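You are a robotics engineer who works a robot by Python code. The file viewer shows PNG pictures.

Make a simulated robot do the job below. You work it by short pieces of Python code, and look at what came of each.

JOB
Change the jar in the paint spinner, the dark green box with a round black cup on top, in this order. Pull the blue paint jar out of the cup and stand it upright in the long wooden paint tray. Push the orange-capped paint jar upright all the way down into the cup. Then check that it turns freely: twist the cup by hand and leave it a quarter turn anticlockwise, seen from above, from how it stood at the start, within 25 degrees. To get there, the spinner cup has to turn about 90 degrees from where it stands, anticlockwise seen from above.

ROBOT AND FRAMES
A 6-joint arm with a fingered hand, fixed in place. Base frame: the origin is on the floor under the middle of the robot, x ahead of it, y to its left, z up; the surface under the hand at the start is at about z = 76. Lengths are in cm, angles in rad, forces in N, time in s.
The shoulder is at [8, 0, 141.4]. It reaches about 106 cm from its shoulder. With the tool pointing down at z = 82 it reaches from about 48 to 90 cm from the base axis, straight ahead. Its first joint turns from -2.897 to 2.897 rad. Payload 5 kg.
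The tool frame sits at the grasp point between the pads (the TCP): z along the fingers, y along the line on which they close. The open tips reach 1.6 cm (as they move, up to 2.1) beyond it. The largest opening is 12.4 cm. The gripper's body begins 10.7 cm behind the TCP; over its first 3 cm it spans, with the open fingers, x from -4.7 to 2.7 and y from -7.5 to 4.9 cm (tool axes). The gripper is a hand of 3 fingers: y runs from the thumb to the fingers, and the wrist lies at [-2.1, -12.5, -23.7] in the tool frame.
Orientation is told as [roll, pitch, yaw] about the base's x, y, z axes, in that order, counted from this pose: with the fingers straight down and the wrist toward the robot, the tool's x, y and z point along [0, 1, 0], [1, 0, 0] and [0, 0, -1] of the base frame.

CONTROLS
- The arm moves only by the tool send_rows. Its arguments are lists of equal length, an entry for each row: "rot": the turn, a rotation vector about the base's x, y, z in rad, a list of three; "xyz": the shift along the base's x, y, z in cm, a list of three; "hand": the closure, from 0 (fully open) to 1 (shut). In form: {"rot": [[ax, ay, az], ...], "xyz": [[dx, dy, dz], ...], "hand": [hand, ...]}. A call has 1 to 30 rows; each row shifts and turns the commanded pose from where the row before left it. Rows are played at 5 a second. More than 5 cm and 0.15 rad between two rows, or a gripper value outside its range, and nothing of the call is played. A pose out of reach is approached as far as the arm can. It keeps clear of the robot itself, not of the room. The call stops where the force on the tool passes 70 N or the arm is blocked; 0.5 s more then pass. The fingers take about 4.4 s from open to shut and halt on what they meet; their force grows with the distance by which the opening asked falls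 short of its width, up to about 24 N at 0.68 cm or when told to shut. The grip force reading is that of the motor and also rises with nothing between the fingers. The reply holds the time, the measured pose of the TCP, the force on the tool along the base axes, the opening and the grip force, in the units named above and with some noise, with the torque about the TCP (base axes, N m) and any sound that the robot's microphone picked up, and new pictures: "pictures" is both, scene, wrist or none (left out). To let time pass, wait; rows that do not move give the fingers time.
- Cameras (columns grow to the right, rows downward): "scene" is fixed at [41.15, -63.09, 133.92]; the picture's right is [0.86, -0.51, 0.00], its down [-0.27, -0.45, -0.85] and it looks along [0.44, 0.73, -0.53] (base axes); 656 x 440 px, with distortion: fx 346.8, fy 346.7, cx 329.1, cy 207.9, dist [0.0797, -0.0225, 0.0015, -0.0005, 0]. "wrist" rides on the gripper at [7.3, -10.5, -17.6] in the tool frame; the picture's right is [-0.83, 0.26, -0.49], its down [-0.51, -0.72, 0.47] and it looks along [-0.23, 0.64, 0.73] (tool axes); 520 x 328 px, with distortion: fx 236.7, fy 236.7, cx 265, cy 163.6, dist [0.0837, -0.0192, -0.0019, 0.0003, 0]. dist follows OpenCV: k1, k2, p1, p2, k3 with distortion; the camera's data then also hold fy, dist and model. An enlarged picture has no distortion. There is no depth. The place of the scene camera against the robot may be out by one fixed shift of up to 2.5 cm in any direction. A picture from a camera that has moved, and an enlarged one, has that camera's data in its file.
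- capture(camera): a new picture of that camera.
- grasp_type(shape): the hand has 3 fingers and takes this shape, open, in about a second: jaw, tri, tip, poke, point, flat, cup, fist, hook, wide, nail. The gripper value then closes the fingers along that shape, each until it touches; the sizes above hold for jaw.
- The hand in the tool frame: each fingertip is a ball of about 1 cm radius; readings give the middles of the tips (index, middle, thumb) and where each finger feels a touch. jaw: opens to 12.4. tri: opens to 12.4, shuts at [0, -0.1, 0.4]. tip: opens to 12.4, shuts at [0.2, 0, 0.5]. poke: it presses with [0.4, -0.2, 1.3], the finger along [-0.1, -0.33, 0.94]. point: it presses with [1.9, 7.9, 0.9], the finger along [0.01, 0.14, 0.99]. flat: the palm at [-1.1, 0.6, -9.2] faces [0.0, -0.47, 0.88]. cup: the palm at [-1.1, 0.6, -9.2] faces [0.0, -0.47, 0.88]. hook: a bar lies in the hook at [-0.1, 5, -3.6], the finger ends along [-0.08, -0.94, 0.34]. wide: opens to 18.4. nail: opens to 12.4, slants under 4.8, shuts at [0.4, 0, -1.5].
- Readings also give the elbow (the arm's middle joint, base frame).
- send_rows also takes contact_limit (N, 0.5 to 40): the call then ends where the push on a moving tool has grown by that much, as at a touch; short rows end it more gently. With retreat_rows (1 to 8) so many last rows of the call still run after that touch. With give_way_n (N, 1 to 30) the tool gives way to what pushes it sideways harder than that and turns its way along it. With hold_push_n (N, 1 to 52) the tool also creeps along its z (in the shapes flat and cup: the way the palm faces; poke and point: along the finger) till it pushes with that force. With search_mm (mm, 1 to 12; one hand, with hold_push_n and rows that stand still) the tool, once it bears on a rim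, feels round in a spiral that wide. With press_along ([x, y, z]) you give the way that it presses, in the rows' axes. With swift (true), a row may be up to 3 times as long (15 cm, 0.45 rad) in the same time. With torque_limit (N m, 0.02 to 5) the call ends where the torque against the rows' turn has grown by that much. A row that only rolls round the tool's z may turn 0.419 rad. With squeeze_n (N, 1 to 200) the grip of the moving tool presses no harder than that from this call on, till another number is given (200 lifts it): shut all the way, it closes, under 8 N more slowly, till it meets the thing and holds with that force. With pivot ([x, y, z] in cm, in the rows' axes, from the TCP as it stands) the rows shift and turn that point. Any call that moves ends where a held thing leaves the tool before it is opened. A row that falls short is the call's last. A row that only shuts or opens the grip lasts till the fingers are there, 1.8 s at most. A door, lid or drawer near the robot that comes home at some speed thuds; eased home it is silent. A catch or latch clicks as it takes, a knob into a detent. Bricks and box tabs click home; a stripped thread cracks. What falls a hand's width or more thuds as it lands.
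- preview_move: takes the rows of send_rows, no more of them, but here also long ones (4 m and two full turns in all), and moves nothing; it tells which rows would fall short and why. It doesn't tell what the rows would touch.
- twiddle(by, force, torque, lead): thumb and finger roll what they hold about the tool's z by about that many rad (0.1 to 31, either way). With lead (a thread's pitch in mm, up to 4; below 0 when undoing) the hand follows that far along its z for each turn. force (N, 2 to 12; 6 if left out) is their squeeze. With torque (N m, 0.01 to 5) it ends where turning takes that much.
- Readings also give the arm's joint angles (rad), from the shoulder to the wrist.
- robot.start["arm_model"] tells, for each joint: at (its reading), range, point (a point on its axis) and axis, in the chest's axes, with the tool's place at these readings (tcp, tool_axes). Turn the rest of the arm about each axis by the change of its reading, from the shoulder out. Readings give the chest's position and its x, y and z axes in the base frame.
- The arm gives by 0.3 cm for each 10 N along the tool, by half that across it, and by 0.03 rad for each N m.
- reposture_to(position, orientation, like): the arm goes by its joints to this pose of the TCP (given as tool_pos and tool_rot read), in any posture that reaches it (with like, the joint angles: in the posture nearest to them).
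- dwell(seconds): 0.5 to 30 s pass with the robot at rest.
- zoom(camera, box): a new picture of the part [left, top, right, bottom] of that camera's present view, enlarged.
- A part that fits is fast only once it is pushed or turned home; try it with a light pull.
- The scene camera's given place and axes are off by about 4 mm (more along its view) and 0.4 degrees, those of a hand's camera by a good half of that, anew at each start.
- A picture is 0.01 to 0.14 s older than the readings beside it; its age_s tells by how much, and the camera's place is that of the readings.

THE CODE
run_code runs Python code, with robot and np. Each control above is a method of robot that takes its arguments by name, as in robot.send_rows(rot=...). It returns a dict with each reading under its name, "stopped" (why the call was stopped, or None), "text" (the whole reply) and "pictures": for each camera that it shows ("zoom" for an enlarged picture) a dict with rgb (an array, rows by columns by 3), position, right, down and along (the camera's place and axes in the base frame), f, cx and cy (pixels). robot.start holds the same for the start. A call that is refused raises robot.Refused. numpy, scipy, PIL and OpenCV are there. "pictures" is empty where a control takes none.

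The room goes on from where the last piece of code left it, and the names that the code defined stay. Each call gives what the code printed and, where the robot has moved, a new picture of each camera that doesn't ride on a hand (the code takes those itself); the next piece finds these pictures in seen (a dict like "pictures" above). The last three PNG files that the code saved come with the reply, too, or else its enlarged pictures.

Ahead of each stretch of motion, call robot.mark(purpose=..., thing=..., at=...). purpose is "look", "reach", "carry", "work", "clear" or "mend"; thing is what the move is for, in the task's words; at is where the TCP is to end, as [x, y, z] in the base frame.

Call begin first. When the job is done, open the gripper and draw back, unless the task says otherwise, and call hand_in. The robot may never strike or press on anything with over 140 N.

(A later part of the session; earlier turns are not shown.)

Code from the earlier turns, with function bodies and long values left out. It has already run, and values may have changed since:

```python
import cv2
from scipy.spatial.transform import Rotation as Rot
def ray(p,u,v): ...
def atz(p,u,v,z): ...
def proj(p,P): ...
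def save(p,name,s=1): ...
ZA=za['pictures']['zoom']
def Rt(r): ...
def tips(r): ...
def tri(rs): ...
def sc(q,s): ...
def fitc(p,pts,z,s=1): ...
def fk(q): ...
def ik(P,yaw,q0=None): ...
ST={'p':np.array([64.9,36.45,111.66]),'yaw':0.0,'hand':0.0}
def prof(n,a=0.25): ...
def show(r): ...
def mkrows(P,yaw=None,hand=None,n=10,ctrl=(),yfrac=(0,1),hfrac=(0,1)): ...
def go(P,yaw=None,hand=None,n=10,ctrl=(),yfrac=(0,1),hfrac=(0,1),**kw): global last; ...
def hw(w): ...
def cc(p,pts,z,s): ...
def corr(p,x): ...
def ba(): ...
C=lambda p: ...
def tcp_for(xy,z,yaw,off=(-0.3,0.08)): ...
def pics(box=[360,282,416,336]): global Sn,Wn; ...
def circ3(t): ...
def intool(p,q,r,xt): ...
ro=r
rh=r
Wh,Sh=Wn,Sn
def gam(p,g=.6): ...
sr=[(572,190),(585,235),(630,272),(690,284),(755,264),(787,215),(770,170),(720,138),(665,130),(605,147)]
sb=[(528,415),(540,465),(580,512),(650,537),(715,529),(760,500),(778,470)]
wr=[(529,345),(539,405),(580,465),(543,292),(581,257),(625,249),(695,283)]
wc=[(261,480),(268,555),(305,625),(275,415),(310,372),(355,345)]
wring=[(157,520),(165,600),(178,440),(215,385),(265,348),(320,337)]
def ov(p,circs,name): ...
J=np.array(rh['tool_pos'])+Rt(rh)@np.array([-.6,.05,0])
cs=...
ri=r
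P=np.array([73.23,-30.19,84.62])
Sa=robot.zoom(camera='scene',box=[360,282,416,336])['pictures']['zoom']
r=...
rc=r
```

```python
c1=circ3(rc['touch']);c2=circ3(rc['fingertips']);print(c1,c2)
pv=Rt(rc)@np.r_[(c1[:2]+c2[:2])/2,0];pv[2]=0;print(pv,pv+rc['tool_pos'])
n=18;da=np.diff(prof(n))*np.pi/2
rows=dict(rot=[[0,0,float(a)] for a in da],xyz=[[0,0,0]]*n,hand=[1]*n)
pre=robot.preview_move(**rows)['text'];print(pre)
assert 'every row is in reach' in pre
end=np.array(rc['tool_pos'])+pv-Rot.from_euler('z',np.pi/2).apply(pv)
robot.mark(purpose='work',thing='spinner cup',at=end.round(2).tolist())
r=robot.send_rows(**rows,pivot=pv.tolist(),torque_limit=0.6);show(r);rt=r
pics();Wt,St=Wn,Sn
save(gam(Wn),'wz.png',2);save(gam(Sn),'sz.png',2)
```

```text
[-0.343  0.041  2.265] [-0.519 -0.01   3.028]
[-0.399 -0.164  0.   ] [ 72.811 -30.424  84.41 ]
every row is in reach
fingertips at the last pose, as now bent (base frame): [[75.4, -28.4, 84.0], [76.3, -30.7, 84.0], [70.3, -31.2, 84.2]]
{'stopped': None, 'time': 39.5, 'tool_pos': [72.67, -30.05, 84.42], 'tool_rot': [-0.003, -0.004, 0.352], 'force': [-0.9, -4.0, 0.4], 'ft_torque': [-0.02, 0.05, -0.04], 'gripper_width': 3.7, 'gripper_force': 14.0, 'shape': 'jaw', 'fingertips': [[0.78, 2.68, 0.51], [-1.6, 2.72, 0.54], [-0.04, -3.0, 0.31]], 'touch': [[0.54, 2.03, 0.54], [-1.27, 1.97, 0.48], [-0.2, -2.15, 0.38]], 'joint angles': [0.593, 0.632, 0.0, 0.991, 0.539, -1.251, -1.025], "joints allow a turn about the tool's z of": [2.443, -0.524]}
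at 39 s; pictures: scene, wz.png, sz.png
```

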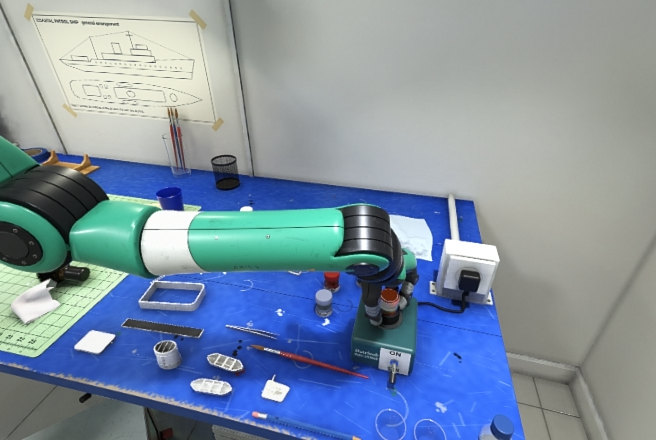

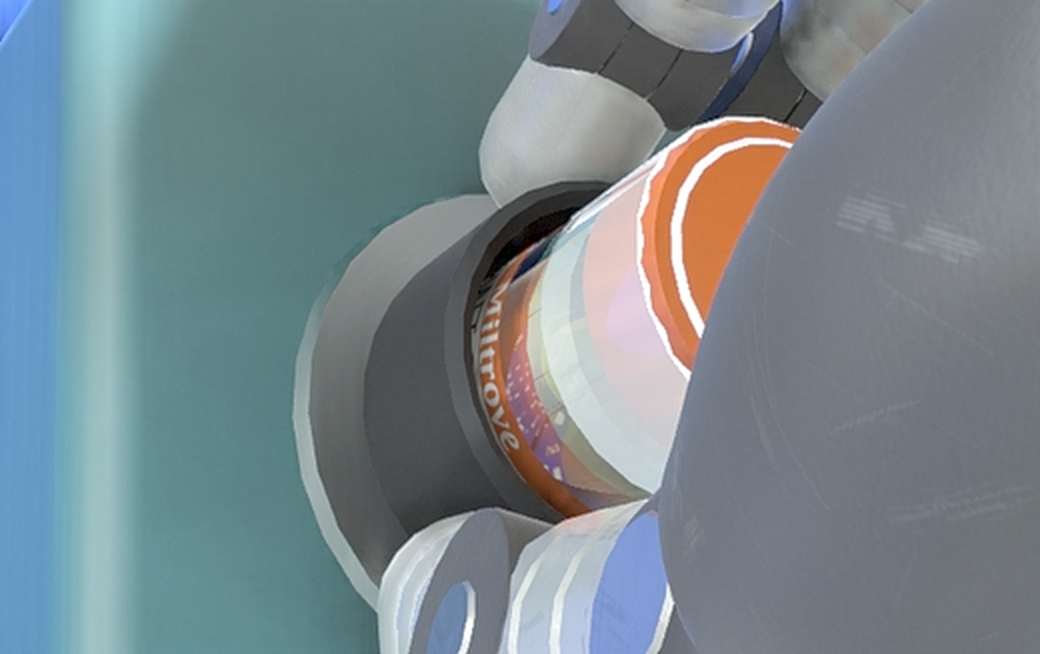

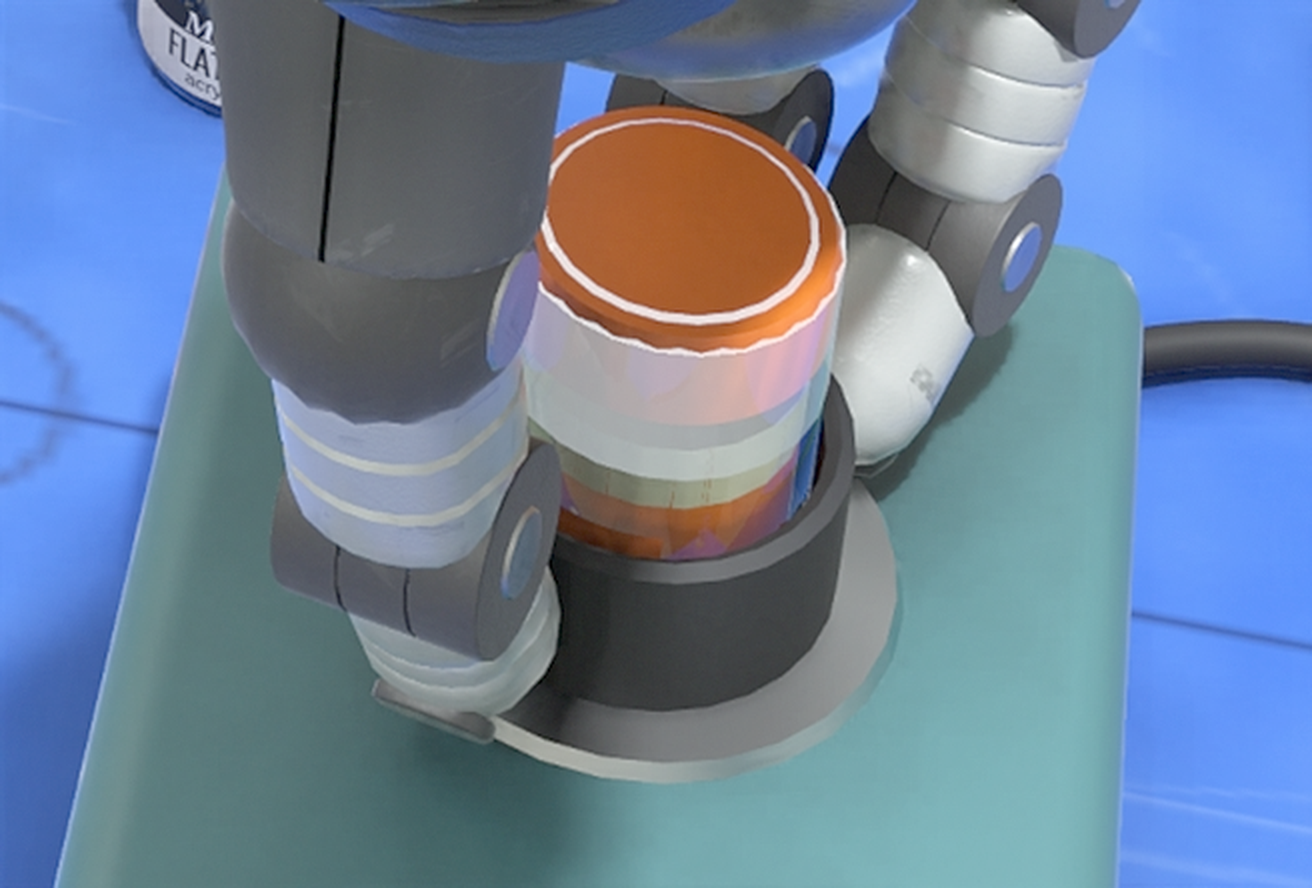

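```python
ST['p']=np.array(rt['tool_pos']);ST['yaw']=rt['tool_rot'][2]
E=np.array([69,-24,103.])
robot.mark(purpose='clear',thing='spinner cup',at=E.tolist())
r=robot.send_rows(rot=[[0,0,0]],xyz=[[0,0,0]],hand=[hw(6.0)]);ST['hand']=hw(6.0);show(r)
assert r['gripper_width']>5.2
r=go(E,0.15,0.0,n=12,ctrl=[ST['p']+[0,0,9],ST['p']+[0,0,14]],yfrac=(.35,1))
Sf=robot.zoom(camera='scene',box=[360,282,416,336])['pictures']['zoom'];save(gam(Sf,.8),'sz.png',2)
Sg2=robot.zoom(camera='scene',box=[220,190,510,410])['pictures']['zoom'];save(Sg2,'s.png',2)
Wf=robot.capture(camera='wrist')['pictures']['wrist'];save(Wf,'w.png',2)
```

```text
{'stopped': None, 'time': 40.8, 'tool_pos': [72.63, -29.77, 84.43], 'tool_rot': [-0.003, -0.003, 0.348], 'force': [-1.2, -0.2, -0.8], 'mean force': [-0.24, -1.01, -0.73], 'ft_torque': [0.03, 0.02, 0.0], 'gripper_width': 5.78, 'gripper_force': 0.1, 'shape': 'jaw', 'fingertips': [[0.8, 3.81, 0.5], [-1.61, 3.95, 0.49], [0.04, -4.08, 0.48]], 'joint angles': [0.593, 0.628, 0.0, 0.998, 0.539, -1.253, -1.018], "joints allow a turn about the tool's z of": [2.443, -0.524]}
{'stopped': None, 'time': 43.7, 'tool_pos': [68.91, -23.84, 103.04], 'tool_rot': [-0.002, -0.001, 0.148], 'force': [0.6, -0.1, -0.1], 'ft_torque': [-0.02, -0.05, 0.01], 'gripper_width': 12.41, 'gripper_force': 0.1, 'shape': 'jaw', 'fingertips': [[0.9, 7.11, 0.4], [-1.61, 7.15, 0.59], [-0.01, -7.2, 0.16]], 'joint angles': [0.517, 0.532, 0.0, 1.691, 0.382, -1.676, -0.517], "joints allow a turn about the tool's z of": [1.92, -1.047]}
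at 44 s; pictures: scene, sz.png, s.png, w.png
```

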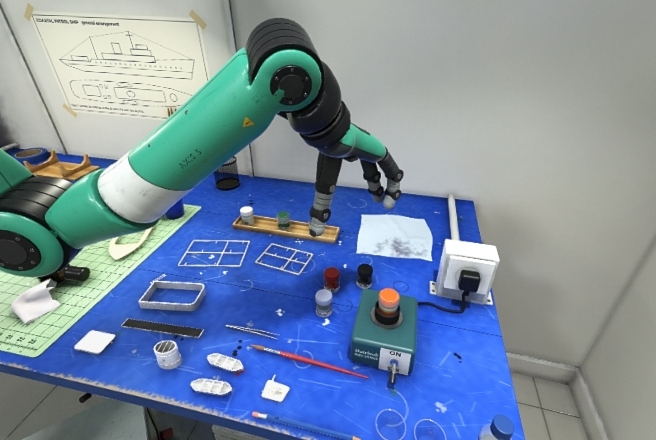

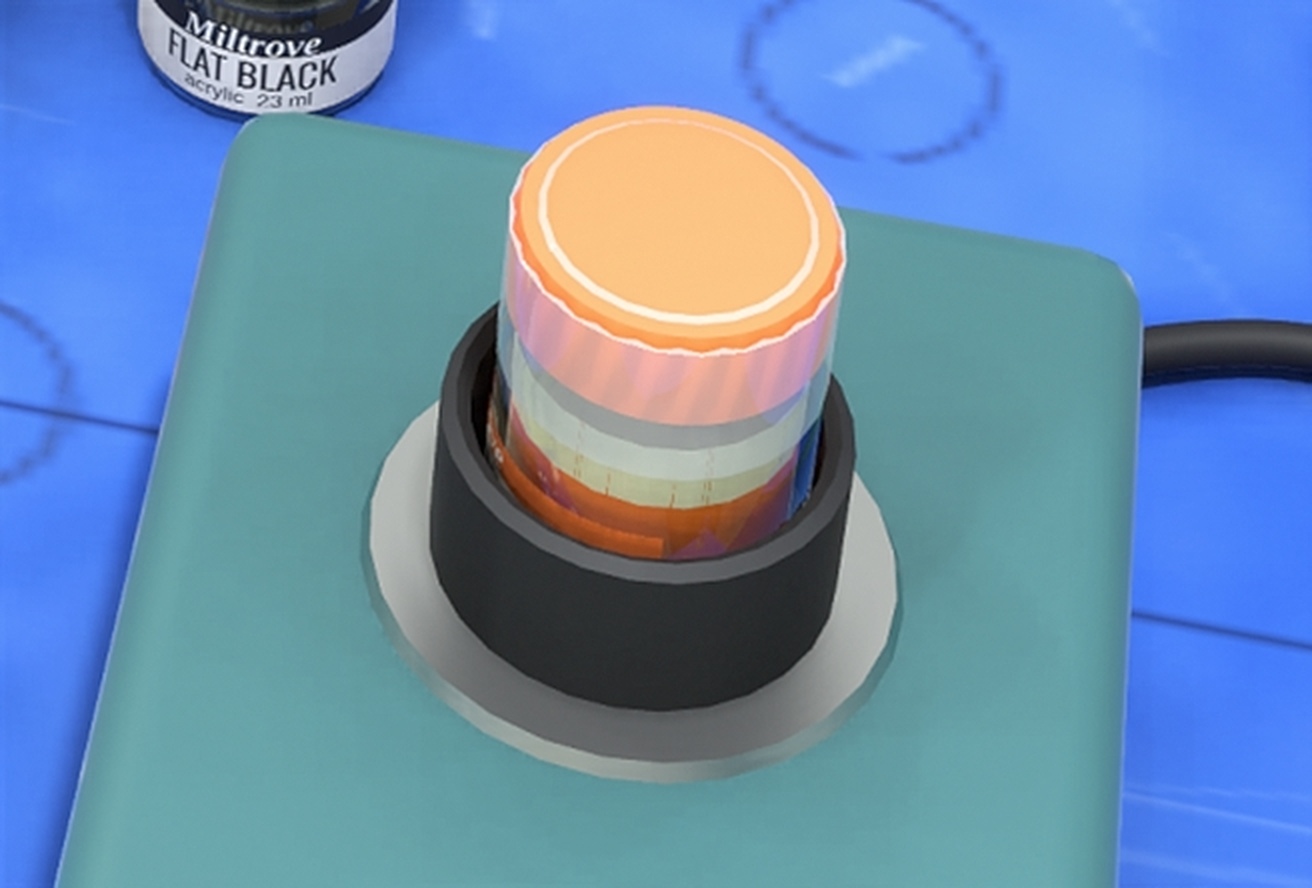

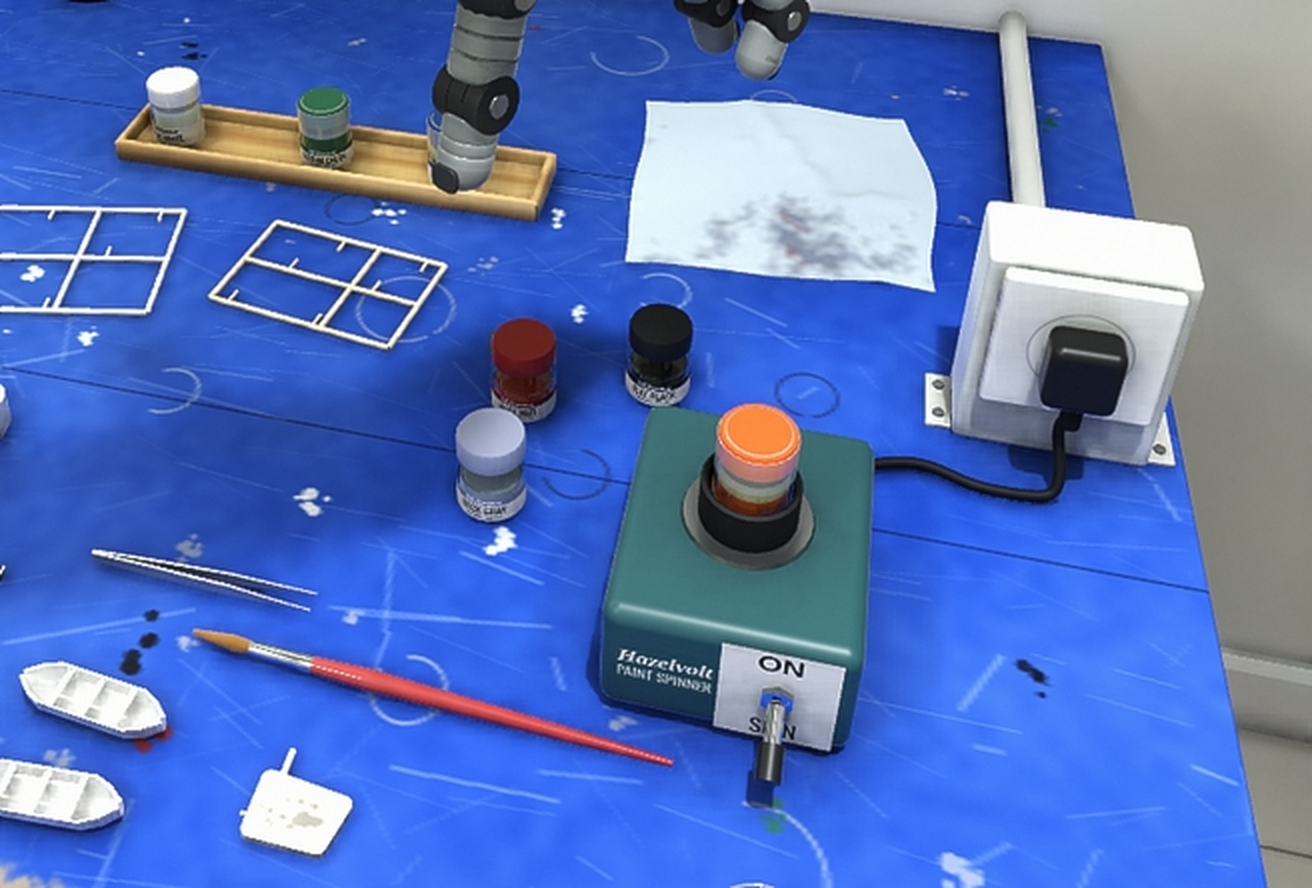

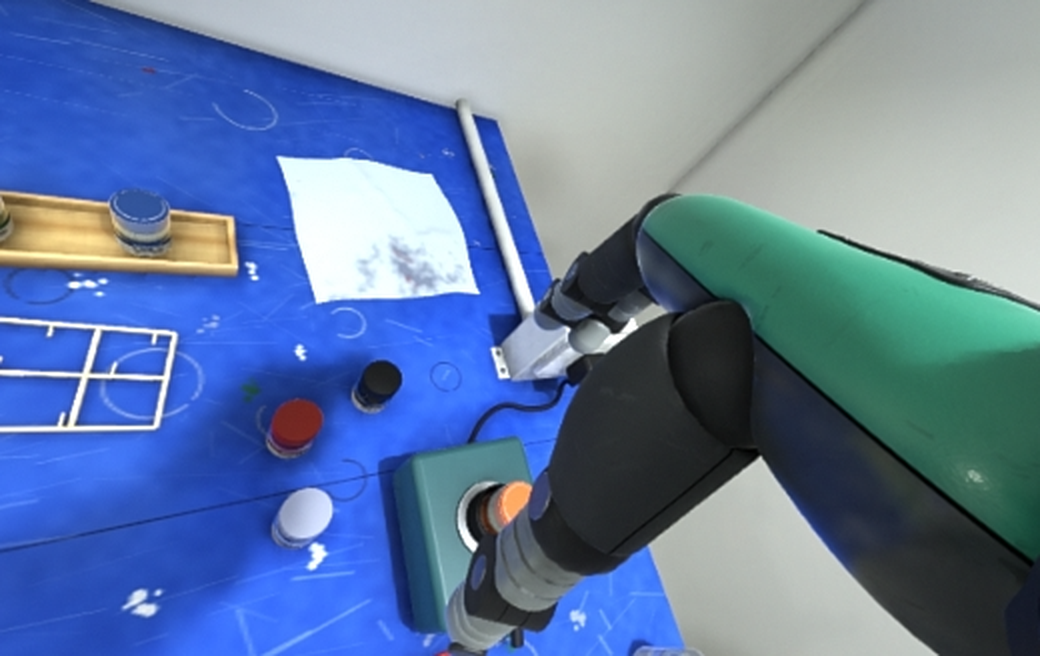

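```python
def lab(p,q,c,rad=1.72):
    o,d=ray(C(p),*sc(q,2));e=o[:2]-c;a=d[:2]@d[:2];b=e@d[:2];t=(-b-np.sqrt(b*b-a*(e@e-rad**2)))/a;Q=o+t*d
    return np.degrees(np.arctan2(Q[1]-c[1],Q[0]-c[0])),Q[2]
cf=fitc(C(Sf),[(543,203),(558,255),(616,303),(696,319),(776,297),(814,235),(791,173),(726,127),(666,119),(586,141)],88.04,2)[0]
a0=lab(ZA,(575,612),np.array([85.76,-19.70]));a1=lab(Sf,(662,539),cf[:2])
print(cf,a0,a1,'turn in cup',a1[0]-(a0[0]+np.degrees(ri['tool_rot'][2]-ro['tool_rot'][2])))
```

```text
[ 73.    -30.431   1.444] (np.float64(-150.49972049077385), np.float64(77.83449892255345)) (np.float64(-126.4906417006361), np.float64(85.02748323642962)) turn in cup 90.58677458433942
at 44 s; pictures: none, as the robot has not moved
```

Request:
hand_in()

```text
Handed in.
```

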